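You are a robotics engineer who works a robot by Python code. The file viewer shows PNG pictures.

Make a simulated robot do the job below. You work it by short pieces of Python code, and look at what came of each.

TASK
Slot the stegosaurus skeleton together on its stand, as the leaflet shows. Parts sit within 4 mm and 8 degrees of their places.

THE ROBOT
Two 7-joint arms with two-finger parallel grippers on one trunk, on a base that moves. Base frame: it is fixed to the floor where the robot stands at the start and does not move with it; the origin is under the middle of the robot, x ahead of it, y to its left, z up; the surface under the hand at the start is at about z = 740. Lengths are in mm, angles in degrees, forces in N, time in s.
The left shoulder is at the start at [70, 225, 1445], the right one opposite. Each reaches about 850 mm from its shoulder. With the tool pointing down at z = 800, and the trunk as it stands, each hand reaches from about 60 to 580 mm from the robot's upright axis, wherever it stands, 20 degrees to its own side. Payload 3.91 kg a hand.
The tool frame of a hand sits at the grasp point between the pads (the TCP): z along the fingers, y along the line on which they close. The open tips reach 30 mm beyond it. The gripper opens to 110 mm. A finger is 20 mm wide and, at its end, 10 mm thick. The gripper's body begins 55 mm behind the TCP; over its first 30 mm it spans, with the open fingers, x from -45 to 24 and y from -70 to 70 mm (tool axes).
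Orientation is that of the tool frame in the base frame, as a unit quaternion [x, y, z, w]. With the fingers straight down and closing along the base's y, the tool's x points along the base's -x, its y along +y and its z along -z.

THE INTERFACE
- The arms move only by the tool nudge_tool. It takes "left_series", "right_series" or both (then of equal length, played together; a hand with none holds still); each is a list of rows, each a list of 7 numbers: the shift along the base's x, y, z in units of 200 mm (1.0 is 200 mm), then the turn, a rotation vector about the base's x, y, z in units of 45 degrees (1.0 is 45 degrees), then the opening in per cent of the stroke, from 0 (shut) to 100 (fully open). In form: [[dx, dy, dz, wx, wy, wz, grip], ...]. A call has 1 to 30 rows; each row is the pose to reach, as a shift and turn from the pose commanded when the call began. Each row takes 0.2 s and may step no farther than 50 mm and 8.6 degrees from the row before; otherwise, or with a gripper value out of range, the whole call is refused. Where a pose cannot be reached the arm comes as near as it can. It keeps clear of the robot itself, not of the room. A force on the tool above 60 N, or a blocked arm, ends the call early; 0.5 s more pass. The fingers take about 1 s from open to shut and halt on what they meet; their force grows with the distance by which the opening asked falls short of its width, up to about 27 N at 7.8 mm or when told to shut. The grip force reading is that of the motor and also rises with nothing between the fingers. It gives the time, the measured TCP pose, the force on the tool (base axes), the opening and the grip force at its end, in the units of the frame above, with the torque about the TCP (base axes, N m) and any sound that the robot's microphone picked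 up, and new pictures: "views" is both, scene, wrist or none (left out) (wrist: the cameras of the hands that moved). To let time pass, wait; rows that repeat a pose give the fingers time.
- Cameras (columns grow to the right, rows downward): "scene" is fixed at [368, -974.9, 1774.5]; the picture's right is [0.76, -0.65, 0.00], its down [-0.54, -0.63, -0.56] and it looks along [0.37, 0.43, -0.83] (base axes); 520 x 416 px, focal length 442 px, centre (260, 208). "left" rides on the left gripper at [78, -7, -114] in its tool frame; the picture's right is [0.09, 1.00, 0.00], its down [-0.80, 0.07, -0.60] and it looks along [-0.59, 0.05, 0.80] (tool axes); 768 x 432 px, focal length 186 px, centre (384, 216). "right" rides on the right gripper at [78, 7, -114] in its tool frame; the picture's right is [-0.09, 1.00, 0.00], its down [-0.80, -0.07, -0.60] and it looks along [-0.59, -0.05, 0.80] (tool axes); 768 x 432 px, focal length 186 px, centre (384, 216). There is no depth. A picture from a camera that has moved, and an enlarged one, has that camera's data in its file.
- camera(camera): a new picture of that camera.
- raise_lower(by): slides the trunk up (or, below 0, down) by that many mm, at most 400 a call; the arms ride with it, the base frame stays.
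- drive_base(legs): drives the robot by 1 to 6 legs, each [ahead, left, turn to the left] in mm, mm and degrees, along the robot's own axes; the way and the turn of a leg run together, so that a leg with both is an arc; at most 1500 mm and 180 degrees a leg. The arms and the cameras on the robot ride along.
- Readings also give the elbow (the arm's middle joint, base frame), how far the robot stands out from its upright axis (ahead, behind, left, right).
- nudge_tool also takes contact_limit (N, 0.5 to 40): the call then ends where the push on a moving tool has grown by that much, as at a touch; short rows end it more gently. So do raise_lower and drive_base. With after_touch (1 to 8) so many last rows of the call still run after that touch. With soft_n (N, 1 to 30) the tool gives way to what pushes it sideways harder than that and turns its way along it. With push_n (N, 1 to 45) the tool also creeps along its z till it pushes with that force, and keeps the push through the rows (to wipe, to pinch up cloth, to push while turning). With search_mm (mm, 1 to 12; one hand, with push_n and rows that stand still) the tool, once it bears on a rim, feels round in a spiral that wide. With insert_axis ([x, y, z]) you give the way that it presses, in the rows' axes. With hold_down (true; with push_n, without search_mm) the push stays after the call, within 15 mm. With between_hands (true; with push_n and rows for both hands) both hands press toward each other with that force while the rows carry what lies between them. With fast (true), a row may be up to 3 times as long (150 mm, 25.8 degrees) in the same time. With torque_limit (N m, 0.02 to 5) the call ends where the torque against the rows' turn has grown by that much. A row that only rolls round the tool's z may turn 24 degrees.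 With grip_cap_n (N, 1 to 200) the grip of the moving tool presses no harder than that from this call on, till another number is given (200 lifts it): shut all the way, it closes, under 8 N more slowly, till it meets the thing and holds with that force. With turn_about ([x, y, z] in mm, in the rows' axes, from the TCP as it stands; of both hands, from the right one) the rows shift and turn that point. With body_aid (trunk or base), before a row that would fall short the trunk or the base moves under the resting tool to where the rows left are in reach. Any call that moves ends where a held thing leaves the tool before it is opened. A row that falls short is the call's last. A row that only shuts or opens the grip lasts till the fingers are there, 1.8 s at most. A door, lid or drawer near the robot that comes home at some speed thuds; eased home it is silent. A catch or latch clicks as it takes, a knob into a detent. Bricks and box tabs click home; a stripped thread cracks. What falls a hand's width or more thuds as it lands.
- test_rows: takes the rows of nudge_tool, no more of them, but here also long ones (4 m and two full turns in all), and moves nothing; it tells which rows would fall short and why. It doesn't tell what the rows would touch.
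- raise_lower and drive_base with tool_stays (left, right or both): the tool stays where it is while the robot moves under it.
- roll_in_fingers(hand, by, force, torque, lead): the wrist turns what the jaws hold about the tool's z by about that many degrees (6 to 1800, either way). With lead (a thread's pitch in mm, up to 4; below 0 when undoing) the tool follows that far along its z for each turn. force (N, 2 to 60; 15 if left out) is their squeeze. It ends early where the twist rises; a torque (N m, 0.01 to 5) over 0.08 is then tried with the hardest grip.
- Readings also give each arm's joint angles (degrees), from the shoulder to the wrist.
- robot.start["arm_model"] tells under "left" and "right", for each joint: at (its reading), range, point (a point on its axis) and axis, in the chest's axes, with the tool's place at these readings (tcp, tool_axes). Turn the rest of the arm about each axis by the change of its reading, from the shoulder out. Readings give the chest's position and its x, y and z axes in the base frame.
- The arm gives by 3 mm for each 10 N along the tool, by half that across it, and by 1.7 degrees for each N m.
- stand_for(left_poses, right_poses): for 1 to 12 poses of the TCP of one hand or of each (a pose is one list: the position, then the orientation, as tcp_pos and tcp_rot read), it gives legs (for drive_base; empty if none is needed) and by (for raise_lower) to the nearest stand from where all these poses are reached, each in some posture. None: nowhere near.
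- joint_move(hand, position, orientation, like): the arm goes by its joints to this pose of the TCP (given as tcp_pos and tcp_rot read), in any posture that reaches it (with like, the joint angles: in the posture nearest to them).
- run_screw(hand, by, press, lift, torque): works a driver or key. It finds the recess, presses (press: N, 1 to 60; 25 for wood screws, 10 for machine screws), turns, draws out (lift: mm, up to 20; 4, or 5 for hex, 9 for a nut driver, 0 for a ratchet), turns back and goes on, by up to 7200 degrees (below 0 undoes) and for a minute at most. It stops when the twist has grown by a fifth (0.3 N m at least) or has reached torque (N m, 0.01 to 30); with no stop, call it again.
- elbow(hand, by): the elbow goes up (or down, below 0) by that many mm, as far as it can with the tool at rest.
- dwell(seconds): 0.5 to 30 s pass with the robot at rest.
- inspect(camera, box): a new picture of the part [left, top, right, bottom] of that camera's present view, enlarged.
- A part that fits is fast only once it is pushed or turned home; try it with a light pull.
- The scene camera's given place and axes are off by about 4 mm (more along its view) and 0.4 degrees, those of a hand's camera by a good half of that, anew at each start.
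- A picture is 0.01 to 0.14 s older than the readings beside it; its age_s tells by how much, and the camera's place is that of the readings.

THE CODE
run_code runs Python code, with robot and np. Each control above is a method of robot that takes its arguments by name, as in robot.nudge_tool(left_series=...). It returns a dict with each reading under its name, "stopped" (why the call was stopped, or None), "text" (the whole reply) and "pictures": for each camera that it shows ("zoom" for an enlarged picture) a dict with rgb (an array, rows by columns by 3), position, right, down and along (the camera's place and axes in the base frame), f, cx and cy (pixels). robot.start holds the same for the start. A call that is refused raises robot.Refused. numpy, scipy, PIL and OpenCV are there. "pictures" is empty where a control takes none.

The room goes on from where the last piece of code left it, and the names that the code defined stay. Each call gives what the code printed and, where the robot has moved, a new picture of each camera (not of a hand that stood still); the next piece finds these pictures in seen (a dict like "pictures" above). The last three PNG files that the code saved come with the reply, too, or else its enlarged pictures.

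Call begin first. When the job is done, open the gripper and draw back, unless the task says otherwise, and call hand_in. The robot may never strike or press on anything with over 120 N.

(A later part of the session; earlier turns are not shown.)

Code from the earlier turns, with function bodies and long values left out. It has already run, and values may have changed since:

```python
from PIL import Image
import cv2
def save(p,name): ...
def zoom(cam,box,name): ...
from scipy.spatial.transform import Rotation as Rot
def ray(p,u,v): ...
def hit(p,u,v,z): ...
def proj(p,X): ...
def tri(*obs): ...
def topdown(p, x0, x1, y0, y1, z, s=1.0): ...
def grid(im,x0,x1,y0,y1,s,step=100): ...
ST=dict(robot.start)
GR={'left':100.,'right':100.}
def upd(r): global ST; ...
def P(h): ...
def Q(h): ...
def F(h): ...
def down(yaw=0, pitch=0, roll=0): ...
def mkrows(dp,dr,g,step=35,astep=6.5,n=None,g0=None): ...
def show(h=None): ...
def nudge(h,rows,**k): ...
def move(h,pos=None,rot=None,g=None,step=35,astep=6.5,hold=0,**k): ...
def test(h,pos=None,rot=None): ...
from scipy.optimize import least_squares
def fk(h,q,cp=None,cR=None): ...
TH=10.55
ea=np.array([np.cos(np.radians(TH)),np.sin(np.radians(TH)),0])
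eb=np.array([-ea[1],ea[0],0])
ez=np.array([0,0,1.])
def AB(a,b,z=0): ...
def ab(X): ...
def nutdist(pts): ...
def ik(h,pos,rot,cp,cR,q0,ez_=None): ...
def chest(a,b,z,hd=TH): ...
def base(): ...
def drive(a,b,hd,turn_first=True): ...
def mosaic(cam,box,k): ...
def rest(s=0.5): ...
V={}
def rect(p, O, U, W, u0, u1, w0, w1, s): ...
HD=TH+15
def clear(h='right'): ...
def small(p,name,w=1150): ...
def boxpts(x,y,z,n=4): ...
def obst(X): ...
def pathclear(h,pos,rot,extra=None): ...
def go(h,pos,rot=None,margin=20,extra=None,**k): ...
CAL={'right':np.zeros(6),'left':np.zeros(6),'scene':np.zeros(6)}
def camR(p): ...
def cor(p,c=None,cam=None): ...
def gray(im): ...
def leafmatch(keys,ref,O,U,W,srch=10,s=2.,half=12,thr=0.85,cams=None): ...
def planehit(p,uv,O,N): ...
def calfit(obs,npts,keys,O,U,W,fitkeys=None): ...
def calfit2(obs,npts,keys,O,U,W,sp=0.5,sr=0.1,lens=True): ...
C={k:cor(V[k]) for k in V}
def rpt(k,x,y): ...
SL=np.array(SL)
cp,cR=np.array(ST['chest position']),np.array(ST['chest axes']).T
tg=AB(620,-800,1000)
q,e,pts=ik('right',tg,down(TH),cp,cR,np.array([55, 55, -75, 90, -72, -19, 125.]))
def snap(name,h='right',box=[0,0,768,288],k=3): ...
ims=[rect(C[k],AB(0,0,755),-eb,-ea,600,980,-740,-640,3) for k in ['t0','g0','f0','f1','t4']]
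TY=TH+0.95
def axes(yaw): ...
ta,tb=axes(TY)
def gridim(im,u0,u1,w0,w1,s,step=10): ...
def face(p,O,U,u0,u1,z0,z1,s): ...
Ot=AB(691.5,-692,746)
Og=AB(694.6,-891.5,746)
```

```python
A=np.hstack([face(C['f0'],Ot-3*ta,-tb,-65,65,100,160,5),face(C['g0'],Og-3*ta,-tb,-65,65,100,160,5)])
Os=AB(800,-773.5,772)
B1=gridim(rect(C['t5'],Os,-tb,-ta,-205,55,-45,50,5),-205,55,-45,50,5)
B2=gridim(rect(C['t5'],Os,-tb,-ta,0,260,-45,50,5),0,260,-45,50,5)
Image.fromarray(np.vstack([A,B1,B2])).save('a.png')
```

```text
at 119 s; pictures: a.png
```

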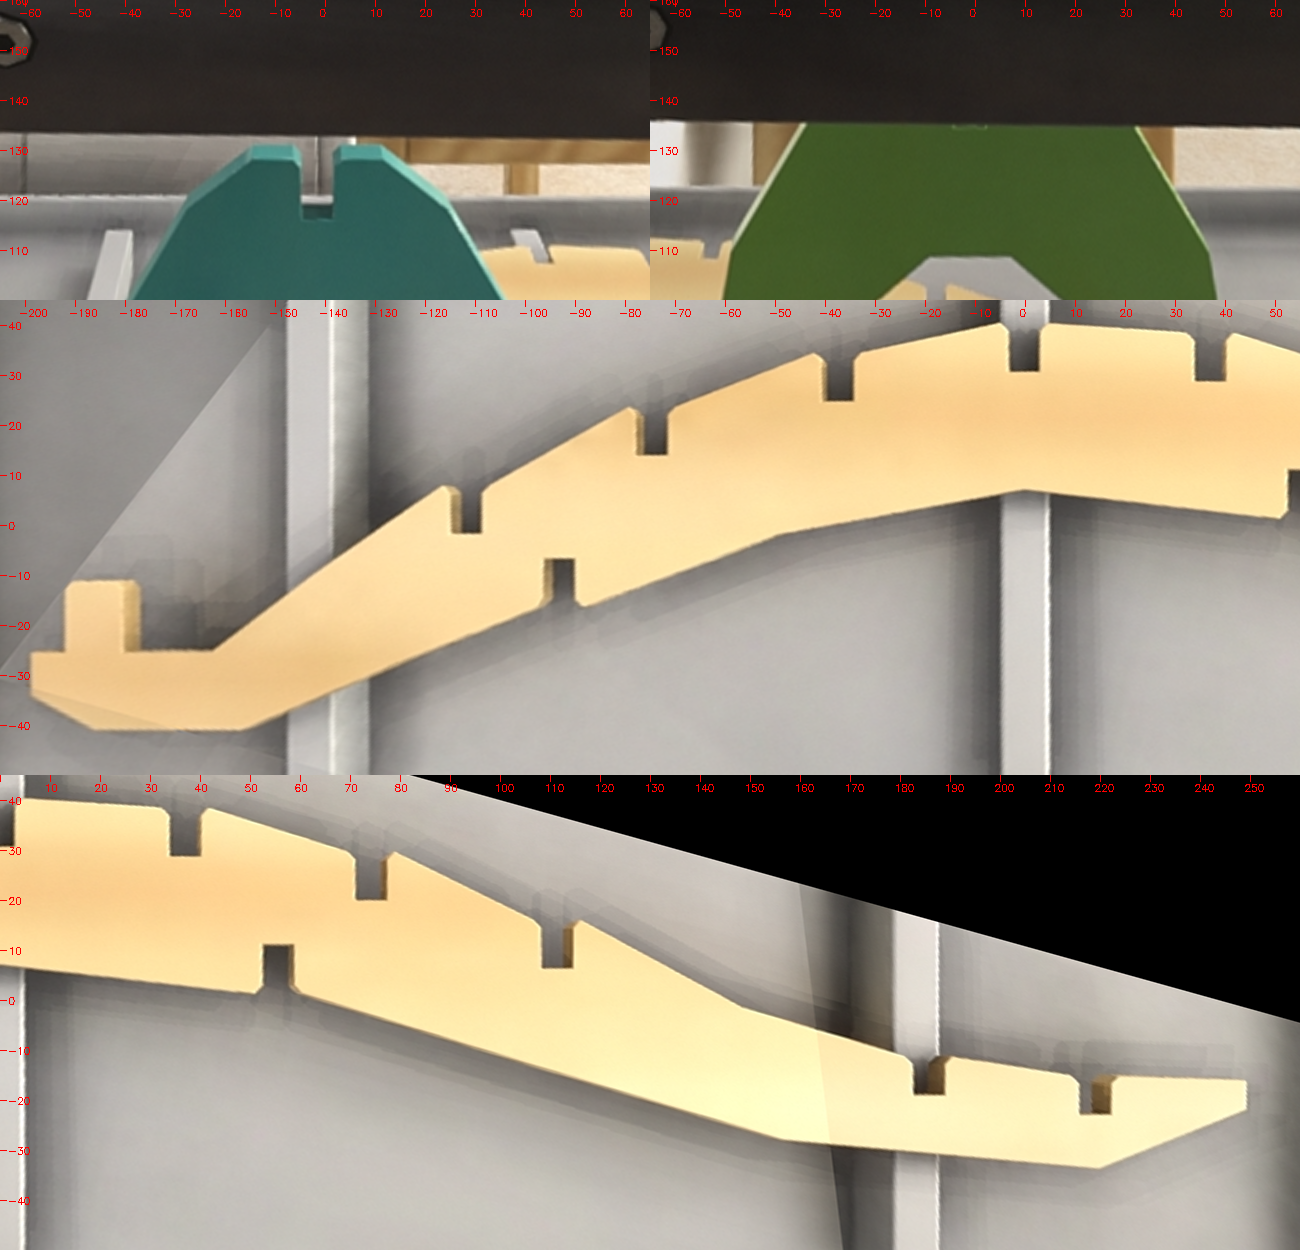

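```python
from scipy.ndimage import map_coordinates
# a part: polygon (u,w) in its local x-z plane, thickness t along local y; pose T (4x4)
def Tm(R,t):
    T=np.eye(4); T[:3,:3]=R.as_matrix() if isinstance(R,Rot) else R; T[:3,3]=t; return T
def app(T,X): return np.asarray(X,float)@T[:3,:3].T+T[:3,3]
def dT(d): return Tm(Rot.from_rotvec(np.radians(d[3:6])),d[:3])
def sym(h): h=np.array(h,float); return np.vstack([h,h[::-1]*[-1,1]])
def verts(poly,t): return np.vstack([np.c_[poly[:,0],np.full(len(poly),s*t/2),poly[:,1]] for s in(-1,1)])
def pmask(p,poly,t,T,shape=None,off=(0,0),m=None,val=255):
    n=len(poly); uv=((proj(p,app(T,verts(poly,t)))-0.5-off)*16).round().astype('int32')
    if m is None: m=np.zeros(shape or p['rgb'].shape[:2],'uint8')
    for f in [np.arange(n),np.arange(n)+n]+[np.array([i,(i+1)%n,(i+1)%n+n,i+n]) for i in range(n)]: cv2.fillPoly(m,[uv[f]],val,8,4)
    return m
def siledges(p,poly,t,T):
    n=len(poly); c=app(np.linalg.inv(T),p['position']); e=np.roll(poly,-1,0)-poly
    sg=np.sign(np.sum(poly[:,0]*np.roll(poly[:,1],-1)-poly[:,1]*np.roll(poly[:,0],-1)))
    nr=sg*np.c_[e[:,1],-e[:,0]]; fs=((c[[0,2]]-poly)*nr).sum(1)>0; fc=[c[1]<-t/2,c[1]>t/2]; E=[]
    for i in range(n):
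        for s in(0,1):
            if fs[i]!=fc[s]: E.append((i+s*n,(i+1)%n+s*n))
        if fs[i]!=fs[i-1]: E.append((i,i+n))
    return E
FM={}
def handmask(p):
    m=np.zeros(p['rgb'].shape[:2],'uint8')
    if p.get('cam') in('left','right'):
        h=p['cam']; Tt=camT(p)@np.linalg.inv(MOUNT[h]); w=p['w']/2
        for bx in [((-11,11),(w-.5,w+11),(10,31)),((-11,11),(w-.5,w+19),(-56,12)),((-11,11),(-w-11,-w+.5),(10,31)),((-11,11),(-w-19,-w+.5),(-56,12)),((-25,25),(-72,72),(-85,-53))]:
            cv2.fillConvexPoly(m,cv2.convexHull(proj(p,app(Tt,boxpts(*bx,n=2))).round().astype('int32')),255)
    return m
def camT(p): return Tm(camR(p),p['position'])
MOUNT={}
Ms=[np.linalg.inv(Tm(Rot.from_quat(v['q']),v['tcp']))@camT(v) for v in V.values() if v['cam']=='right']
MN={'right':Tm(Rot.from_matrix([m[:3,:3] for m in Ms]).mean(),np.mean([m[:3,3] for m in Ms],0))}
print(MN['right'].round(4),np.std([m[:3,3] for m in Ms],0))
MOUNT['right']=MN['right']@dT(CAL['right'])
def samples(p,poly,t,T,occ=None,step=4,wmin=-1e9,wmax=1e9):
    Vx=verts(poly,t); uv=proj(p,app(T,Vx)); m=pmask(p,poly,t,T); H,W=m.shape; out=[]
    for i,j in siledges(p,poly,t,T):
        L=np.linalg.norm(uv[j]-uv[i])
        if L<4 or L>5000: continue
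        n=max(1,int((L-3)/step)); s=(1.5+(L-3)*(np.arange(n)+.5)/n)/L
        X=Vx[i]+s[:,None]*(Vx[j]-Vx[i]); q=proj(p,app(T,X)); nr=np.array([uv[j,1]-uv[i,1],uv[i,0]-uv[j,0]])/L
        for ss,x_,qq in zip(s,X,q):
            if not(14<qq[0]<W-14 and 14<qq[1]<H-14 and wmin<x_[2]<wmax): continue
            a_=(qq+2*nr).astype(int); b_=(qq-2*nr).astype(int); ia=m[a_[1],a_[0]]>0; ib=m[b_[1],b_[0]]>0
            if ia==ib: continue
            if occ is not None and (occ[a_[1],a_[0]] or occ[b_[1],b_[0]]): continue
            out.append((i,j,ss,*qq,*(nr if ib else -nr)))
    return np.array(out).reshape(-1,7)
def feat(p):
    if 'lab' not in p:
        l=cv2.cvtColor(np.asarray(p['rgb']).astype('float32')/255,cv2.COLOR_RGB2Lab); p['lab']=cv2.GaussianBlur(l,(0,0),0.8)*np.array([0.5,1,1],'float32')
    return p['lab']
def search(p,S,r,thr=1.2):
    d=np.arange(-r-1.5,r+1.51,0.5); q=S[:,None,3:5]+d[None,:,None]*S[:,None,5:7]-0.5; lab=feat(p)
    pr=np.stack([map_coordinates(lab[...,c],[q[...,1],q[...,0]],order=1,mode='nearest') for c in range(3)],-1)
    g=np.linalg.norm(pr[:,4:]-pr[:,:-4],axis=-1)/2; d=d[2:-2]
    sc=np.minimum(g,6+0.2*g)*np.exp(-0.5*(d/(r*0.9))**2); pk=np.zeros_like(g,bool); pk[:,1:-1]=(g[:,1:-1]>=g[:,:-2])&(g[:,1:-1]>g[:,2:])
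    i=np.clip((sc*pk).argmax(1),1,len(d)-2); k=np.arange(len(S)); a_,b_,c_=g[k,i-1],g[k,i],g[k,i+1]
    off=d[i]+0.5*np.clip(0.5*(a_-c_)/np.minimum(a_-2*b_+c_,-1e-6),-1,1); ok=pk[k,i]&(b_>thr)
    return np.c_[S[:,:3],S[:,3:5]+off[:,None]*S[:,5:7],S[:,5:7]][ok]
def eres(p,Vw,S):
    i,j=S[:,0].astype(int),S[:,1].astype(int); X=Vw[i]+S[:,2:3]*(Vw[j]-Vw[i])
    return ((proj(p,X)-S[:,3:5])*S[:,5:7]).sum(1)
def rob(e,c=1.0): return np.sign(e)*c*np.sqrt(np.log1p((e/c)**2))
def shift(p,d):
    q=dict(p); T=camT(p)@dT(d); q['position']=T[:3,3]; q['right'],q['down'],q['along']=T[:3,:3].T; return q
def fitpart(M,views,rs=(8,5,3,2),shape=0.,sp=(3,3,3,2,2,2),vp=(0.5,0.07),occs=None,wmin=-1e9,verbose=True,tfit=0):
    h0=np.array(M['h'],float); mk=sym if M.get('sym',True) else (lambda a:a); T0=M['T']; nv=len(views)
    for p in views: feat(p)
    occs=occs or [handmask(p) for p in views]
    x=np.zeros(7+6*nv+(h0.size if shape else 0))
    pr=np.r_[sp,max(tfit,1e-4),np.tile([vp[0]]*3+[vp[1]]*3,nv),np.full(h0.size if shape else 0,shape)]
    def un(x): return T0@dT(x[:6]),M['t']+x[6],[shift(p,x[7+6*i:13+6*i]) for i,p in enumerate(views)],(h0+x[7+6*nv:].reshape(-1,2) if shape else h0)
    for r in rs:
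        T,t,vs,h=un(x); Ss=[]
        for p,o in zip(vs,occs):
            S=samples(p,mk(h),t,T,o,wmin=wmin); Ss.append(search(p,S,r) if len(S) else S)
        def res(y):
            T,t,vs,h=un(y*pr); Vw=app(T,verts(mk(h),t))
            return np.r_[np.concatenate([rob(eres(p,Vw,S),max(0.5,r/4)) for p,S in zip(vs,Ss)])/0.7,y]
        s=least_squares(res,x/pr,max_nfev=12); x=s.x*pr
    T,t,vs,h=un(x); Vw=app(T,verts(mk(h),t))
    if verbose:
        print('n',[len(S) for S in Ss],'med px',[round(float(np.median(abs(eres(p,Vw,S)))),2) if len(S) else None for p,S in zip(vs,Ss)],'d',x[:7].round(2))
    sd=np.sqrt(np.diag(np.linalg.inv(s.jac.T@s.jac)))[:6]*pr[:6]
    return dict(M,T=T,t=t,h=h,sd=sd),vs
def poly(M): return sym(M['h']) if M.get('sym',True) else np.array(M['h'],float)
def overlay(p,Ms,size=(400,400),pad=25,box=None,col=(255,0,255)):
    uv=np.vstack([proj(p,app(M['T'],verts(poly(M),M['t']))) for M in Ms]); H,W=p['rgb'].shape[:2]
    lo=np.maximum(uv.min(0)-pad,0); hi=np.minimum(uv.max(0)+pad,[W,H])
    if box is not None: lo,hi=np.array(box[:2],float),np.array(box[2:],float)
    s=min(np.array(size)/np.maximum(hi-lo,20)); lo=(lo+hi)/2-np.array(size)/s/2
    im=cv2.warpAffine(np.asarray(p['rgb']),np.array([[s,0,(0.5-lo[0])*s-.5],[0,s,(0.5-lo[1])*s-.5]]),size,flags=cv2.INTER_CUBIC)
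    for M in Ms:
        S=samples(p,poly(M),M['t'],M['T'],step=max(1,5/s))
        for q in S[:,3:5]: cv2.circle(im,tuple((((q-lo)*s-.5)*16).round().astype(int).tolist()),12,col,-1,cv2.LINE_AA,4)
    return im
def sheet(ims,name='a.png',nc=3):
    while len(ims)%nc: ims=ims+[np.zeros_like(ims[0])]
    Image.fromarray(np.vstack([np.hstack(ims[i:i+nc]) for i in range(0,len(ims),nc)])).save(name)
def upright(O,U): U=np.array(U,float); return Tm(np.array([U,np.cross(ez,U),ez]).T,O)
def tn(u,wb,d=9.6): return [(u-4.6,wb+d),(u-3.15,wb+d-1.5),(u-3.15,wb),(u+3.15,wb),(u+3.15,wb+d-1.5),(u+4.6,wb+d)]
def bn(u,wb,d=9.6): return [(u+4.6,wb-d),(u+3.15,wb-d+1.5),(u+3.15,wb),(u-3.15,wb),(u-3.15,wb-d+1.5),(u-4.6,wb-d)]
sp=[(-198.7,-25.2),(-192,-25.2),(-192,-12.5),(-190.8,-11),(-181.2,-11),(-180,-12.5),(-180,-25.1),(-162.4,-25)]
for u,w in [(-111.4,-1.6),(-74.3,14),(-37.2,24.8),(0,30.8),(37,29),(74.2,20.2),(111.3,6.6)]: sp+=tn(u,w)
sp+=[(148.3,-1.2)]+tn(185.8,-18.8,7.7)+tn(219,-22.7,7.7)+[(249,-16),(249,-21.8),(220,-33.4),(156.5,-27.8)]+bn(55.5,11.2)+[(0,7.2),(-48.7,-1.8)]+bn(-93,-6.7)+[(-156,-40.7),(-186.5,-40.9),(-198.7,-33.9)]
MOD={}
MOD['spine']=dict(h=np.array(sp),sym=False,t=6.,T=Tm(np.array([-tb,-ez*-1*-1,ta]).T,Os-3*ez))
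print(np.linalg.det(MOD['spine']['T'][:3,:3]))
```

```text
[[  -0.088    -0.8007   -0.5926   78.0084]
 [   0.9961   -0.0706   -0.0525    6.5811]
 [   0.0002   -0.5949    0.8038 -113.8273]
 [   0.        0.        0.        1.    ]] [0.79749757 0.89438818 0.72060688]
1.0
at 119 s; pictures: none, as the robot has not moved
```

```python
for i in range(3):
    rest(); p=robot.inspect(camera='right',box=[300,100,428,172])['pictures']['zoom']; r=robot.camera(camera='right'); p2=r['pictures']['right']
    print(P('right'),ST['right_tcp_rot'],p['position'],p['along'],p2['position'],(camT(p)@np.linalg.inv(MN['right']))[:3,3].round(2))
print(r['text'])
for k in ['t0','t1','t2','t3','t4','t5','c3','c4','c5']: print(k,(camT(V[k])@np.linalg.inv(MN['right']))[:3,3].round(2)-V[k]['tcp'])
ks=['t0','t1','t2','t3','t4','t5','s_sp1','s_sp2','f1']
M,vs=fitpart(MOD['spine'],[C[k] for k in ks],rs=(8,5,3))
M,vs=fitpart(M,[C[k] for k in ks],rs=(5,3,2),shape=1.,tfit=0.3)
print(M['t'],ab(M['T'][:3,3]),M['T'][:3,:3].round(4)); print(M['h'].round(1).tolist())
for k,v in zip(ks,vs): print(k,(v['position']-C[k]['position']).round(2))
sheet([overlay(v,[M],(600,330)) for v in [vs[0],vs[5],vs[6],vs[7]]],nc=2)
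```

```text
[ 804.4 -552.5  928.9] [0.768, -0.641, 0.0, -0.001] [ 813.6 -630.6 1043.1] [-0.0559  0.5926 -0.8036] [ 813.6 -630.6 1043.1] [ 805.91 -552.65  929.3 ]
[ 804.4 -552.5  928.9] [0.768, -0.641, 0.0, -0.001] [ 813.6 -630.5 1043.2] [-0.0559  0.5926 -0.8035] [ 813.6 -630.5 1043.2] [ 805.9  -552.54  929.41]
[ 804.4 -552.5  928.9] [0.768, -0.641, 0.0, -0.001] [ 813.6 -630.6 1043.1] [-0.0559  0.5926 -0.8036] [ 813.6 -630.6 1043.1] [ 805.9  -552.65  929.3 ]
taken
t0 [ 0.61  0.14 -0.4 ]
t1 [ 1.35 -1.24  1.36]
t2 [-0.89  0.58  0.22]
t3 [ 0.16  0.17 -1.13]
t4 [-0.15  0.18 -0.46]
t5 [-0.92 -1.84 -0.5 ]
c3 [ 0.27 -0.59  0.42]
c4 [-0.55 -0.89 -0.63]
c5 [-0.66  0.43 -0.23]
n [404, 321, 373, 313, 351, 655, 235, 144, 383] med px [0.18, 0.21, 0.21, 0.35, 0.23, 0.25, 0.33, 0.15, 0.25] d [ 1.09 -0.7  -1.66 -0.12  0.02 -0.01 -0.  ]
n [406, 327, 375, 312, 348, 641, 240, 208, 384] med px [0.11, 0.15, 0.13, 0.22, 0.15, 0.14, 0.24, 0.31, 0.11] d [-0.11  1.44  0.44  0.29 -0.    0.01 -0.19]
5.807106640760973 [ 798.79827508 -774.49804825  768.26127545] [[ 0.1992  0.003   0.98  ]
 [-0.98    0.0006  0.1992]
 [-0.     -1.      0.0031]]
[[-199.4, -25.7], [-192.6, -25.6], [-192.6, -12.6], [-190.8, -11.3], [-182.0, -11.4], [-181.2, -12.8], [-180.9, -25.8], [-163.8, -25.4], [-117.0, 8.3], [-115.5, 6.1], [-115.2, -1.8], [-109.0, -1.8], [-109.1, 6.6], [-106.9, 8.3], [-79.6, 23.6], [-78.1, 22.1], [-78.1, 13.9], [-71.7, 14.0], [-71.6, 22.2], [-69.8, 23.8], [-42.2, 34.5], [-40.8, 33.3], [-41.0, 24.8], [-34.5, 24.9], [-34.4, 32.8], [-32.9, 34.6], [-5.0, 40.6], [-3.3, 38.8], [-3.5, 30.8], [2.8, 30.9], [2.9, 39.0], [4.6, 40.5], [32.4, 38.7], [33.9, 37.0], [34.0, 28.9], [40.5, 28.9], [40.3, 37.1], [41.7, 38.7], [69.7, 29.9], [71.2, 28.5], [71.3, 20.2], [77.7, 20.1], [77.8, 28.2], [79.2, 29.8], [106.8, 16.4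], [108.6, 14.8], [108.6, 6.5], [115.0, 6.4], [115.2, 14.6], [116.6, 16.2], [149.0, -1.2], [181.3, -10.9], [183.4, -12.5], [183.6, -19.0], [189.7, -19.1], [190.0, -12.9], [191.3, -11.2], [214.6, -14.8], [216.9, -16.2], [216.9, -22.9], [223.2, -23.1], [223.2, -17.0], [224.3, -15.1], [250.3, -15.9], [250.3, -21.8], [220.8, -33.5], [156.8, -27.8], [60.0, 1.6], [58.8, 3.1], [60.0, 11.4], [52.7, 11.5], [52.7, 3.0], [51.3, 1.5], [-0.0, 7.3], [-49.2, -1.7], [-88.8, -16.4], [-90.3, -14.8], [-90.4, -6.8], [-96.6, -6.6], [-96.7, -14.7], [-97.7, -16.2], [-154.3, -39.3], [-188.6, -39.3], [-199.5, -34.6]]
t0 [ 0.21  0.11 -0.15]
t1 [ 0.92 -1.56 -0.74]
t2 [1.14 1.2  0.02]
t3 [-0.46  0.42  0.87]
t4 [-0.81  0.92 -0.63]
t5 [-0.5  -0.69  0.01]
s_sp1 [ 0.26  0.16 -0.24]
s_sp2 [ 0.25  0.31 -0.21]
f1 [-1.01 -0.89  1.1 ]
at 120 s; pictures: scene, a.png
```

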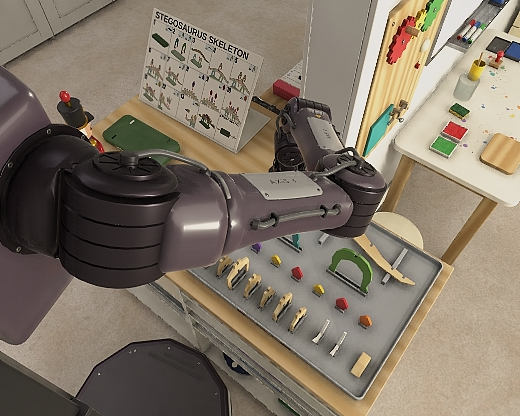

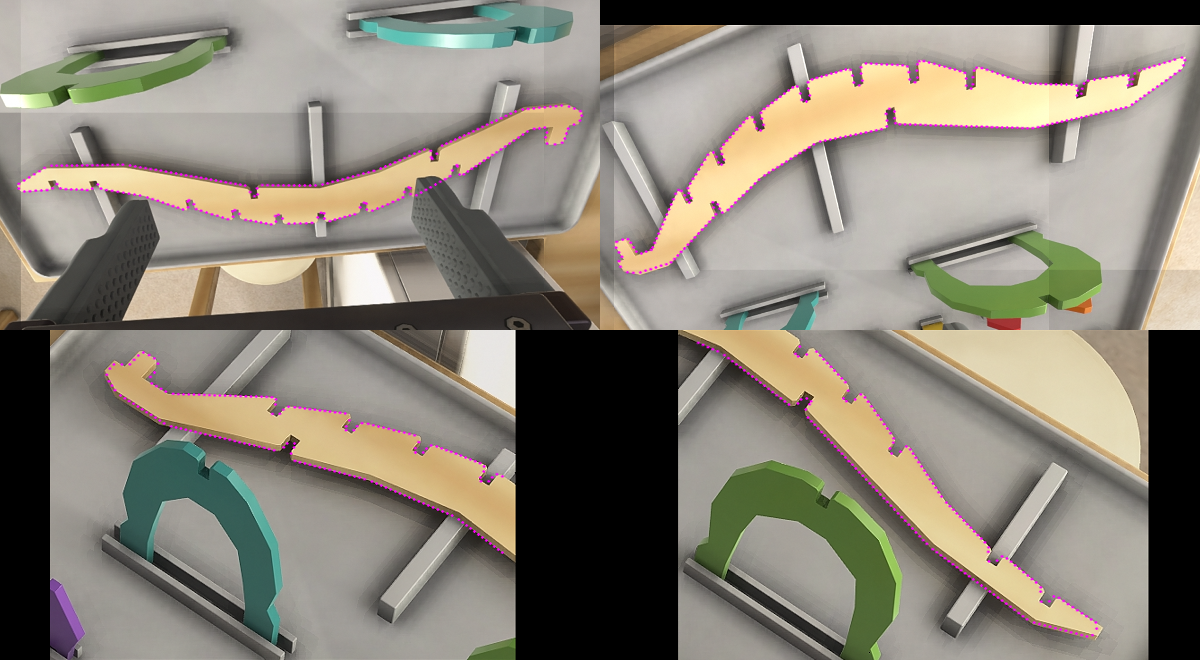

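```python
MOD['spine']=M
def slotverts(g):
    D,s1,s2,l,w=g; out=[]
    for cx,cy in((s1/2,D/2),(-s1/2,D/2),(s2/2,-D/2),(-s2/2,-D/2)):
        out+=[(cx-l/2,cy-w/2,0),(cx+l/2,cy-w/2,0),(cx+l/2,cy+w/2,0),(cx-l/2,cy+w/2,0)]
    return np.array(out)
SE=[(4*k+i,4*k+(i+1)%4) for k in range(4) for i in range(4)]
def wsamples(p,Vw,E,occ,step=2.5):
    uv=proj(p,Vw); H,W=p['rgb'].shape[:2]; out=[]
    for i,j in E:
        L=np.linalg.norm(uv[j]-uv[i])
        if L<4 or L>5000: continue
        n=max(1,int((L-3)/step)); s=(1.5+(L-3)*(np.arange(n)+.5)/n)/L; q=proj(p,Vw[i]+s[:,None]*(Vw[j]-Vw[i])); nr=np.array([uv[j,1]-uv[i,1],uv[i,0]-uv[j,0]])/L
        for ss,qq in zip(s,q):
            if 10<qq[0]<W-10 and 10<qq[1]<H-10 and not occ[int(qq[1]),int(qq[0])]: out.append((i,j,ss,*qq,*nr))
    return np.array(out).reshape(-1,7)
def fitstand(T0,g0,views,rs=(5,3,2),gs=0.,sp=(2,2,2,.1,.1,1),vp=(0.55,0.06),occs=None):
    nv=len(views); occs=occs or [handmask(p) for p in views]
    for p in views: feat(p)
    pr=np.r_[sp,[max(gs,1e-4)]*5,np.tile([vp[0]]*3+[vp[1]]*3,nv)]; x=np.zeros(len(pr))
    def un(x): return T0@dT(x[:6]),g0+x[6:11],[shift(p,x[11+6*i:17+6*i]) for i,p in enumerate(views)]
    for r in rs:
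        T,g,vs=un(x); Ss=[]
        for p,o in zip(vs,occs):
            S=wsamples(p,app(T,slotverts(g)),SE,o); Ss.append(search(p,S,r,0.8) if len(S) else S)
        def res(y):
            T,g,vs=un(y*pr); Vw=app(T,slotverts(g))
            return np.r_[np.concatenate([rob(eres(p,Vw,S),max(0.5,r/4)) for p,S in zip(vs,Ss)])/0.7,y]
        x=least_squares(res,x/pr,max_nfev=12).x*pr
    T,g,vs=un(x); Vw=app(T,slotverts(g))
    print('n',[len(S) for S in Ss],'med px',[round(float(np.median(abs(eres(p,Vw,S)))),2) if len(S) else None for p,S in zip(vs,Ss)],'d',x[:6].round(2))
    return T,g,vs
ks=['c10','c11','c2','c4','c5','c6','c7','c8','s_stand']
TS,SG,vs=fitstand(Tm(Rot.from_euler('z',14.35,degrees=True),SL.mean(0)),np.array([150.5,79.3,91.1,18.4,6.4]),[C[k] for k in ks],gs=1.)
print(TS.round(4),SG.round(2),Rot.from_matrix(TS[:3,:3]).as_euler('ZYX',degrees=True))
for k,v in zip(ks,vs): print(k,(v['position']-C[k]['position']).round(2))
def arch(h,n): return np.array([(3.15,n),(3.15,n+10),(4.6,n+11.5)]+h)
MOD['teal']=dict(h=arch([(13,128),(26.2,118),(41.5,89.5),(47.8,55.5),(44.3,34.8),(49,24.6),(49,0),(31.2,0),(31.2,24),(28,48),(23.3,72),(8.7,90.3)],116.4),t=6.,T=upright(Ot+1.4*tb,-tb))
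MOD['green']=dict(h=arch([(13,146),(32,136),(47.7,108.5),(53.7,74.5),(50,35),(54.8,25),(54.8,0),(37,0),(37,25),(34,65),(29.2,90.8),(8.3,108.6)],134.5),t=6.,T=upright(Og+1.1*tb,-tb))
ims=[]
for n,ks in (('teal',['f0','f1','g0','t0','t9','t5','t6','s_sp1']),('green',['g0','f0','t0','t4','t3','t5','t10','t8','s_sp2'])):
    M,vs=fitpart(MOD[n],[C[k] for k in ks],rs=(8,5,3),wmin=14)
    M,vs=fitpart(M,[C[k] for k in ks],rs=(8,5,3,2),shape=1.5,tfit=0.3,wmin=14); MOD[n]=M
    print(n,M['t'],ab(M['T'][:3,3]),M['T'][:3,:3].round(4)); print(M['h'].round(1).tolist())
    ims+=[overlay(v,[M]) for v in [vs[0],vs[-3],vs[-1]]]
sheet(ims)
```

```text
n [231, 220, 164, 123, 68, 51, 72, 124, 102] med px [0.18, 0.19, 0.22, 0.1, 0.16, 0.13, 0.1, 0.21, 0.16] d [ 0.25  0.62 -1.26  0.01 -0.04  0.  ]
[[  0.9688  -0.2479  -0.0005 700.3712]
 [  0.2479   0.9688  -0.0003  -2.2595]
 [  0.0006   0.0002   1.     764.5742]
 [  0.       0.       0.       1.    ]] [151.9   79.89  91.99  18.36   6.18] [14.35438811 -0.03504401  0.01160914]
c10 [-0.14  0.13  0.17]
c11 [-0.21  0.99 -0.2 ]
c2 [ 0.4  -0.54  0.23]
c4 [ 0.08 -0.23  0.02]
c5 [-0.08 -0.08 -0.  ]
c6 [-0.22 -0.05 -0.  ]
c7 [-0.   -0.1   0.08]
c8 [ 0.1  -0.38 -0.16]
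s_stand [ 0.06  0.22 -0.05]
n [157, 93, 191, 126, 299, 92, 124, 135] med px [0.53, 0.16, 0.4, 0.22, 0.53, 0.23, 0.14, 0.26] d [ 0.79 -0.81  0.65  0.06 -0.02  0.16 -0.  ]
n [157, 92, 194, 130, 315, 92, 126, 139] med px [0.18, 0.19, 0.12, 0.18, 0.1, 0.12, 0.11, 0.08] d [-0.12  0.07  0.05 -0.05 -0.03 -0.08 -0.12]
teal 5.877986648257907 [ 690.75095731 -691.28310408  746.69930882] [[ 0.2007  0.9796 -0.0003]
 [-0.9796  0.2007  0.001 ]
 [ 0.001   0.0001  1.    ]]
[[3.5, 115.7], [3.4, 126.2], [4.6, 127.9], [13.0, 127.9], [25.9, 118.0], [42.0, 90.6], [47.9, 55.7], [43.9, 34.8], [48.9, 24.7], [49.0, 0.0], [31.1, 0.0], [31.3, 24.7], [28.1, 47.0], [23.2, 72.0], [8.0, 90.3]]
n [172, 158, 151, 152, 139, 186, 126, 258, 163] med px [0.34, 0.39, 0.16, 0.17, 0.23, 0.26, 0.28, 0.48, 0.29] d [ 0.66  0.54 -0.04  0.16 -0.15  0.02 -0.  ]
n [174, 154, 156, 153, 143, 186, 126, 339, 162] med px [0.23, 0.23, 0.32, 0.24, 0.12, 0.41, 0.24, 0.18, 0.22] d [ 0.23 -0.72  0.43 -0.1   0.01  0.07 -0.12]
green 5.8786139893025915 [ 694.41707346 -891.29400557  746.39332037] [[ 0.201   0.9796 -0.0016]
 [-0.9796  0.201   0.0022]
 [ 0.0025  0.0011  1.    ]]
[[4.2, 134.2], [3.5, 145.9], [6.3, 144.0], [13.8, 144.4], [33.4, 134.4], [47.7, 110.2], [53.8, 75.2], [49.8, 35.1], [54.9, 25.5], [54.8, -0.0], [37.3, 0.0], [37.4, 25.3], [34.2, 64.7], [28.9, 91.3], [7.8, 109.3]]
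at 120 s; pictures: a.png
```

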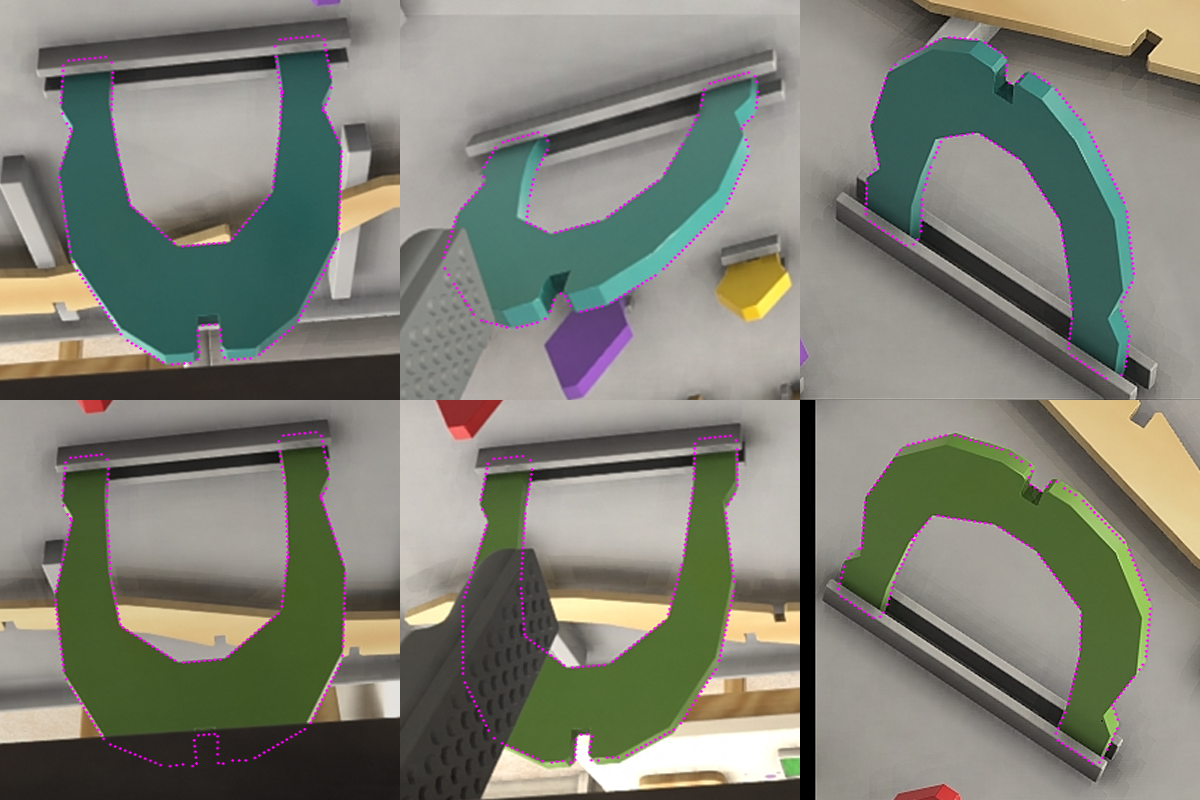

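```python
M=dict(MOD['spine']); M['h']=M['h']*1.0167; M['T']=M['T']@dT([0,4,0,0,0,0]); M['t']=6.
ks=['t0','t1','t2','t3','t4','t5','s_sp1','s_sp2','f1']
M,vs=fitpart(M,[C[k] for k in ks],rs=(8,5,3,2),vp=(0.55,0.06))
for k,v in zip(ks,vs): print(k,(v['position']-C[k]['position']).round(2))
print(ab(M['T'][:3,3])); MOD['spine']=M
M=dict(MOD['green']); h=M['h'].copy(); h[:5]=[(3.2,134.3),(3.2,144.8),(4.6,146.3),(13,146.3),(32,136.3)]; M['h']=h
ks=['g0','f0','t0','t4','t3','t5','t10','t8','s_sp2']
M,vs=fitpart(M,[C[k] for k in ks],rs=(4,3,2),shape=0.7,wmin=14); MOD['green']=M; print(M['h'].round(1).tolist())
def delta(h,dp=(0,0,0),dr=(0,0,0),g=None,step=35,astep=6.5,hold=0,n=None,**k):
    if g is not None: GR[h]=float(g)
    rows=mkrows(np.array(dp,float),np.radians(np.array(dr,float)),GR[h],step,astep,n)
    return nudge(h,rows+[rows[-1]]*hold,**k)
def grip(h,w,**k): return delta(h,g=w/1.1,**k)
grip('right',20); show('right')
p=snap('fing',box=[320,150,448,294],k=6)
im=p['rgb'].copy(); Tt=camT(p)@np.linalg.inv(MOUNT['right']); w=p['w']/2
for s in(1,-1):
    for a_,b_ in[((10,w,30),(10,w,-30)),((-10,w,30),(-10,w,-30)),((10,w,30),(-10,w,30)),((10,w,30),(10,w+10,30))]:
        uv=proj(p,app(Tt,np.array([a_,b_])*[1,s,1]))-.5; cv2.line(im,*[tuple((q*16).round().astype(int).tolist()) for q in uv],(0,0,255) ,1,cv2.LINE_AA,4)
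Image.fromarray(im[:600]).save('a.png')
```

```text
n [404, 327, 370, 285, 349, 642, 235, 256, 383] med px [0.1, 0.15, 0.09, 0.19, 0.15, 0.15, 0.19, 0.09, 0.12] d [-0.89  1.14  1.82 -0.19 -0.    0.01 -0.  ]
t0 [-0.13  0.47 -0.17]
t1 [-0.04  0.3  -0.49]
t2 [ 1.04 -0.07  0.22]
t3 [-0.18 -0.78  0.87]
t4 [ 0.03 -0.22 -0.74]
t5 [0.6  0.19 0.05]
s_sp1 [-0.13  0.11 -0.16]
s_sp2 [-0.01  0.21 -0.22]
f1 [-1.25 -0.24  0.67]
[ 800.61781106 -773.57733997  763.12727169]
n [172, 155, 153, 151, 144, 188, 127, 272, 166] med px [0.21, 0.22, 0.26, 0.18, 0.12, 0.34, 0.22, 0.18, 0.24] d [ 0.01 -0.02 -0.24 -0.01  0.03 -0.02 -0.  ]
[[3.8, 134.4], [3.4, 145.4], [4.9, 146.6], [11.5, 145.9], [33.3, 134.6], [47.7, 110.4], [53.8, 75.4], [49.7, 35.3], [54.9, 25.7], [54.8, -0.0], [37.3, 0.0], [37.4, 25.3], [34.2, 64.7], [29.0, 91.5], [8.2, 109.3]]
right [ 804.7 -552.   928.6] ypr [100.23   0.06   0.25] F [-0.9, 0.8, 0.2] T [0.0, -0.02, 0.0] w 20.6 gf 0.1 elb [671.7, -783.3, 1306.4] J [56.0, 35.8, -82.4, 66.4, -66.5, -19.2, 40.3]
at 122 s; pictures: scene, right, a.png
```

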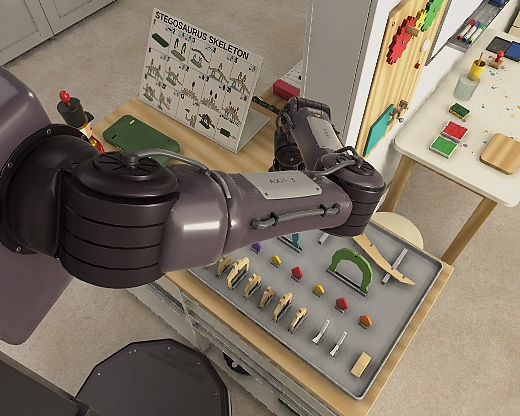

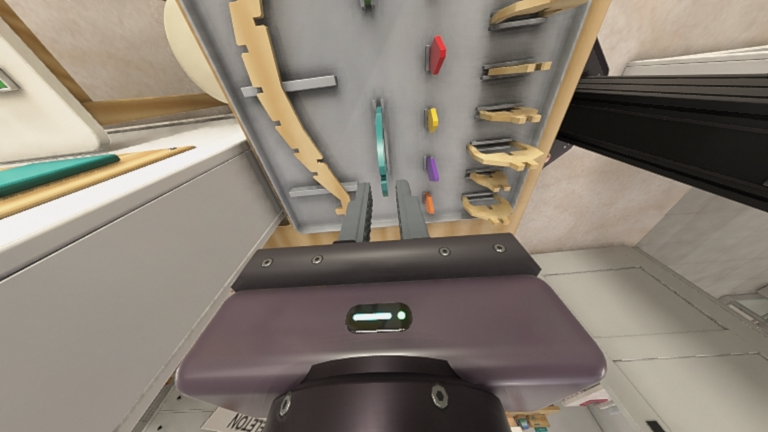

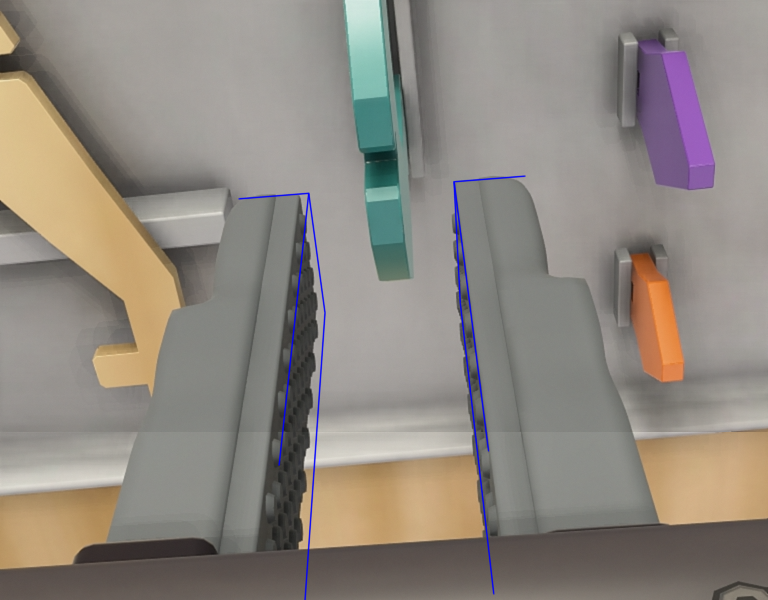

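```python
CAL['right'][0]+=0.4; MOUNT['right']=MN['right']@dT(CAL['right'])
def look(h='right',box=[288,24,480,240],k=4,dw=True):
    if dw: rest()
    p=mosaic(h,box,k)
    e=p['tcp']-(camT(p)@np.linalg.inv(MN[h]))[:3,3]; p['position']=np.array(p['position'])+e/2
    return cor(p)
def toolT(p): return camT(p)@np.linalg.inv(MOUNT[p['cam']])
def rel(h,Tnow,Tt,**k):
    dp=Tt[:3,3]-Tnow[:3,3]; dr=Rot.from_matrix(Tt[:3,:3]@Tnow[:3,:3].T).as_rotvec(degrees=True)
    return delta(h,dp,dr,**k)
def desc(T): return np.r_[T[:3,3],Rot.from_matrix(T[:3,:3]).as_rotvec(degrees=True)].round(2)
def graspT(M,u,w,flip=False):
    # tool in part frame: z down, x along +u (or -u)
    R=np.array([[1,0,0],[0,-1,0],[0,0,-1.]]) if not flip else np.array([[-1,0,0],[0,1,0],[0,0,-1.]])
    return M['T']@Tm(R,[u,0,w])
def seat(p,M,sp=(0.3,0.3,0.3,0.1,0.1,0.1),**k):
    M2,vs=fitpart(M,[p],sp=sp,vp=(0.45,0.06),**k); return M2,vs[0]
p=look(); M,p2=seat(p,MOD['teal'],wmin=14)
G=graspT(M,0,118); print(desc(np.linalg.inv(toolT(p2))@G))
rel('right',toolT(p2),Tm(np.eye(3),[0,0,45])@G)
p=look(); M,p2=seat(p,MOD['teal'],wmin=14); G=graspT(M,0,118); print(desc(np.linalg.inv(toolT(p2))@G))
r=rel('right',toolT(p2),G,contact_limit=4); show('right')
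p=look(); M,p2=seat(p,MOD['teal'],wmin=14); G=graspT(M,0,118); print(desc(np.linalg.inv(toolT(p2))@G))
sheet([overlay(p2,[M],(700,700))],nc=1)
```

```text
n [130] med px [0.2] d [ 0.06  0.01  0.11 -0.01  0.01  0.04  0.  ]
[ 0.82 -0.51 64.03  0.19 -0.09 -1.27]
n [144] med px [0.22] d [ 0.08  0.1   0.15 -0.08  0.    0.    0.  ]
[-0.72 -0.12 46.43 -0.05  0.07 -0.05]
right [ 805.2 -553.8  864. ] ypr [101.61   0.02  -0.16] F [0.2, -0.8, -0.3] T [0.05, 0.0, -0.02] w 20.6 gf 0.1 elb [661.6, -754.4, 1282.0] J [52.9, 29.1, -87.4, 53.2, -57.0, -15.5, 33.0]
n [184] med px [0.23] d [ 0.13 -0.11  0.18 -0.04 -0.   -0.01  0.  ]
[ 0.36 -0.19 -0.91 -0.05 -0.02 -0.06]
at 127 s; pictures: scene, right, a.png
```

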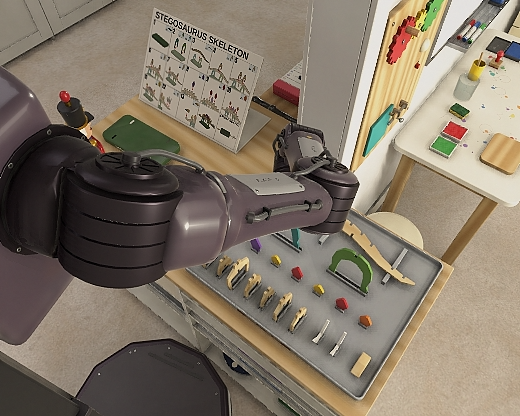

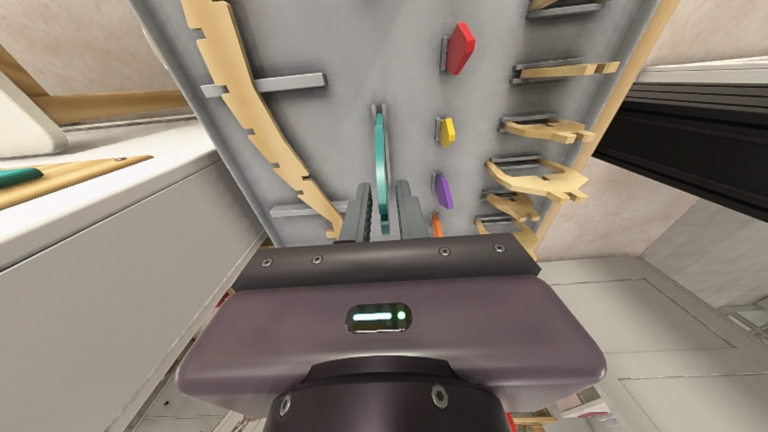

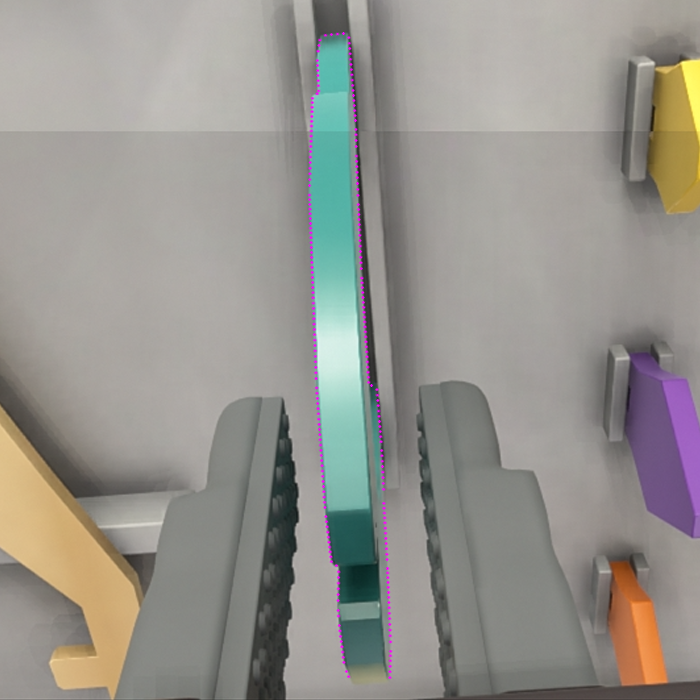

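```python
Gpre=np.linalg.inv(toolT(p2))@M['T']
r=grip('right',0,hold=1); show('right')
r=delta('right',(0,0,25),contact_limit=8); show('right')
r=delta('right',(0,0,60)); 
def inhand(p,M,Ti,sp=(1,1,1,1,1,1),**k):
    M2,vs=fitpart(dict(M,T=toolT(p)@Ti),[p],sp=sp,vp=(1e-3,1e-4),**k); return M2,np.linalg.inv(toolT(vs[0]))@M2['T']
p=look(); M,Ti=inhand(p,MOD['teal'],Gpre,wmin=2)
print(desc(Gpre),desc(Ti),desc(np.linalg.inv(Gpre)@Ti),M['sd'].round(2))
sheet([overlay(p,[M],(700,700))],nc=1)
```

```text
right [ 805.7 -554.   863.5] ypr [101.93   0.     0.  ] F [-0.2, 0.7, 0.0] T [-0.02, 0.02, -0.03] w 5.7 gf 26.5 elb [660.8, -750.7, 1283.6] J [53.0, 28.9, -87.6, 52.7, -57.0, -15.4, 32.5]
right [ 806.2 -552.   889.9] ypr [101.93  -0.16  -0.02] F [-0.2, 0.4, 0.1] T [0.05, 0.02, -0.04] w 5.7 gf 27.2 elb [666.0, -766.9, 1293.5] J [54.5, 32.1, -86.1, 58.9, -60.3, -16.9, 35.1]
n [104] med px [0.14] d [ 0.06 -0.2   0.55 -0.06 -0.37 -0.    0.  ]
[  0.32  -0.07 117.09 179.95  -0.1    0.03] [  0.38   0.12 116.55 179.88  -0.1   -0.55] [ 0.06 -0.2   0.55 -0.06 -0.37 -0.  ] [0.51 0.11 0.96 0.06 0.47 0.13]
at 130 s; pictures: scene, right, a.png
```

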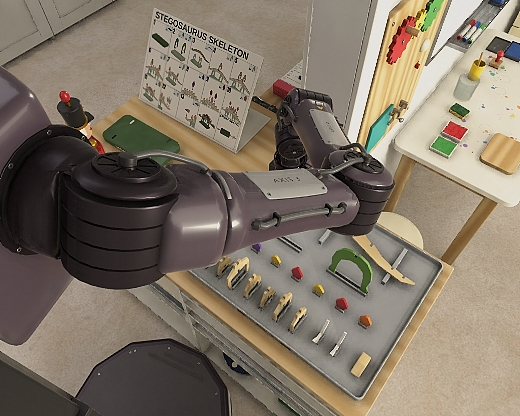

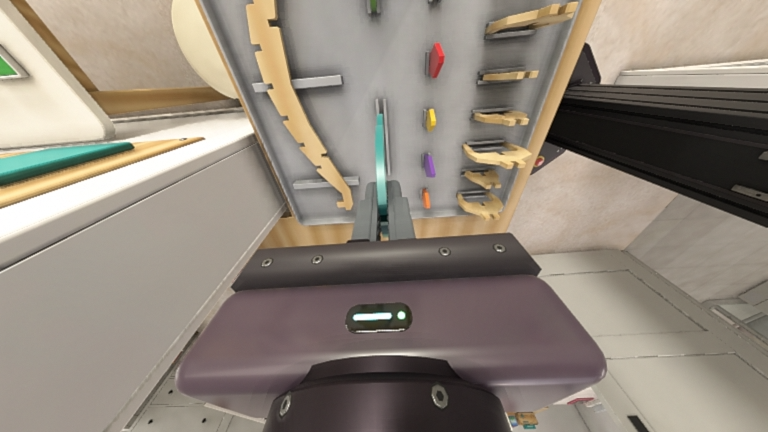

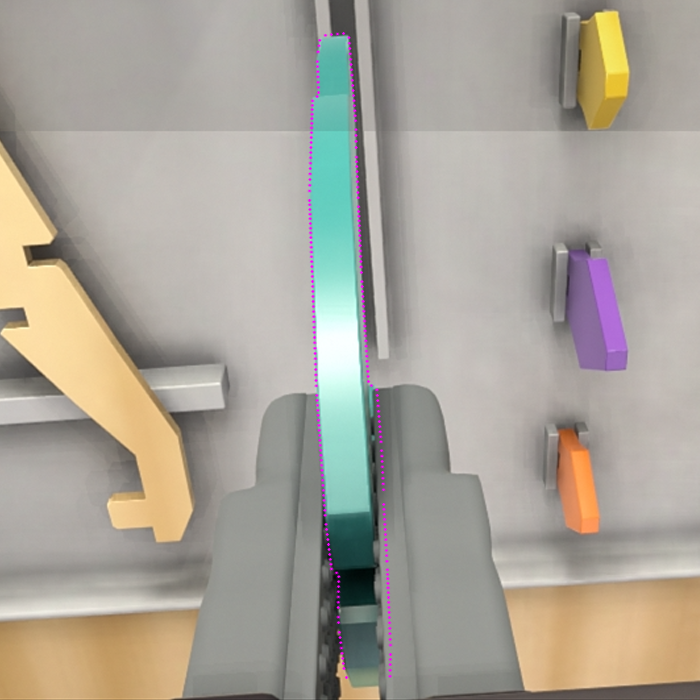

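```python
HELD=dict(M=MOD['teal'],Ti=Ti)
for rb,dh,tz in ((0,15,1445),(-50,30,1445),(-100,30,1445),(-100,30,1395),(-150,40,1445),(-50,15,1395),(-50,30,1395)):
    s=''
    for tgt in [(683,-55,865),(683,-55,960),(692,-206,880),(675,45,900),(690,-150,940),(706,-370,880)]:
        q,e,pts=ik('right',AB(*tgt),down(14.35),*chest(145,rb,tz,TH+dh),np.array([60,30,-80,55,-65,-15,115.]))
        s+=' | q2 %d q4 %d q5 %d q7 %d e%.0f nut %d'%(q[1],q[3],q[4],q[6],e,nutdist(pts))
    print(rb,dh,tz,s)
```

```text
0 15 1445  | q2 22 q4 48 q5 -58 q7 119 e0 nut 119 | q2 31 q4 68 q5 -72 q7 131 e0 nut 173 | q2 43 q4 59 q5 -57 q7 111 e0 nut 140 | q2 9 q4 42 q5 -64 q7 126 e0 nut 159 | q2 43 q4 70 q5 -66 q7 122 e0 nut 146 | q2 50 q4 43 q5 -53 q7 93 e0 nut 199
-50 30 1445  | q2 38 q4 62 q5 -57 q7 131 e0 nut 137 | q2 47 q4 80 q5 -70 q7 142 e0 nut 187 | q2 59 q4 74 q5 -51 q7 124 e0 nut 140 | q2 25 q4 55 q5 -64 q7 137 e0 nut 161 | q2 59 q4 83 q5 -61 q7 133 e0 nut 146 | q2 70 q4 64 q5 -42 q7 110 e0 nut 211
-100 30 1445  | q2 29 q4 55 q5 -58 q7 131 e0 nut 134 | q2 38 q4 73 q5 -72 q7 144 e0 nut 187 | q2 53 q4 72 q5 -54 q7 127 e0 nut 140 | q2 14 q4 43 q5 -64 q7 135 e0 nut 160 | q2 52 q4 79 q5 -65 q7 137 e0 nut 146 | q2 68 q4 68 q5 -45 q7 114 e0 nut 212
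-100 30 1395  | q2 35 q4 65 q5 -65 q7 138 e0 nut 127 | q2 41 q4 80 q5 -78 q7 150 e0 nut 179 | q2 59 q4 81 q5 -60 q7 132 e0 nut 140 | q2 19 q4 54 q5 -72 q7 143 e0 nut 137 | q2 56 q4 87 q5 -71 q7 142 e0 nut 146 | q2 75 q4 78 q5 -49 q7 117 e0 nut 212
-150 40 1445  | q2 36 q4 59 q5 -58 q7 138 e0 nut 148 | q2 45 q4 77 q5 -71 q7 151 e0 nut 187 | q2 60 q4 78 q5 -50 q7 136 e0 nut 140 | q2 21 q4 46 q5 -64 q7 141 e0 nut 166 | q2 59 q4 85 q5 -62 q7 144 e0 nut 146 | q2 76 q4 77 q5 -36 q7 126 e0 nut 212
-50 15 1395  | q2 19 q4 53 q5 -66 q7 127 e0 nut 103 | q2 26 q4 68 q5 -79 q7 139 e0 nut 159 | q2 42 q4 68 q5 -65 q7 120 e0 nut 140 | q2 3 q4 40 q5 -71 q7 131 e0 nut 133 | q2 39 q4 74 q5 -75 q7 131 e0 nut 146 | q2 56 q4 61 q5 -60 q7 102 e0 nut 212
-50 30 1395  | q2 43 q4 72 q5 -64 q7 137 e0 nut 128 | q2 50 q4 87 q5 -76 q7 148 e0 nut 180 | q2 65 q4 83 q5 -56 q7 128 e0 nut 140 | q2 29 q4 65 q5 -72 q7 144 e0 nut 140 | q2 63 q4 90 q5 -68 q7 138 e0 nut 146 | q2 78 q4 74 q5 -46 q7 112 e0 nut 212
at 130 s; pictures: none, as the robot has not moved
```

```python
Lp=robot.camera(camera='left')['pictures']['left']
for uv in [(527,37),(545,2),(700,2),(600,205),(527,245)]: print(uv,ab(hit(Lp,*uv,0)).round())
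def heldpts():
    return None if HELD is None else app(HELD['Ti'],verts(poly(HELD['M']),6))
go('right',AB(640,-800,1050),down(14.35),extra=heldpts()); show('right')
HD=TH+30
r=drive(145,-600,HD); show('right'); print(ab(P('right')),ST['stands out'])
```

```text
(527, 37) [-289.  525.    0.]
(545, 2) [-410.  512.    0.]
(700, 2) [-660. 1188.    0.]
(600, 205) [ 287. 1867.    0.]
(527, 245) [ 857. 1662.    0.]
right [ 774.9 -668.6 1048.3] ypr [14.02 -0.11 -0.01] F [-0.7, -0.3, -0.1] T [-0.02, 0.04, 0.01] w 5.7 gf 26.8 elb [636.7, -910.9, 1377.4] J [59.8, 65.1, -77.1, 100.5, -77.3, -14.8, 134.1]
drive None [ 142.  -598.3] 41.0
right [ 786.1 -528.3 1048.4] ypr [29.29 -0.03  0.11] F [-0.3, 0.1, -0.9] T [0.01, -0.04, -0.03] w 5.7 gf 26.8 elb [716.8, -801.0, 1377.7] J [59.7, 65.2, -77.1, 100.6, -77.3, -14.9, 134.0]
[ 676.08307451 -663.29916053 1048.4       ] [493.0, 265.0, 570.0, 561.0]
at 135 s; pictures: scene, right, left
```

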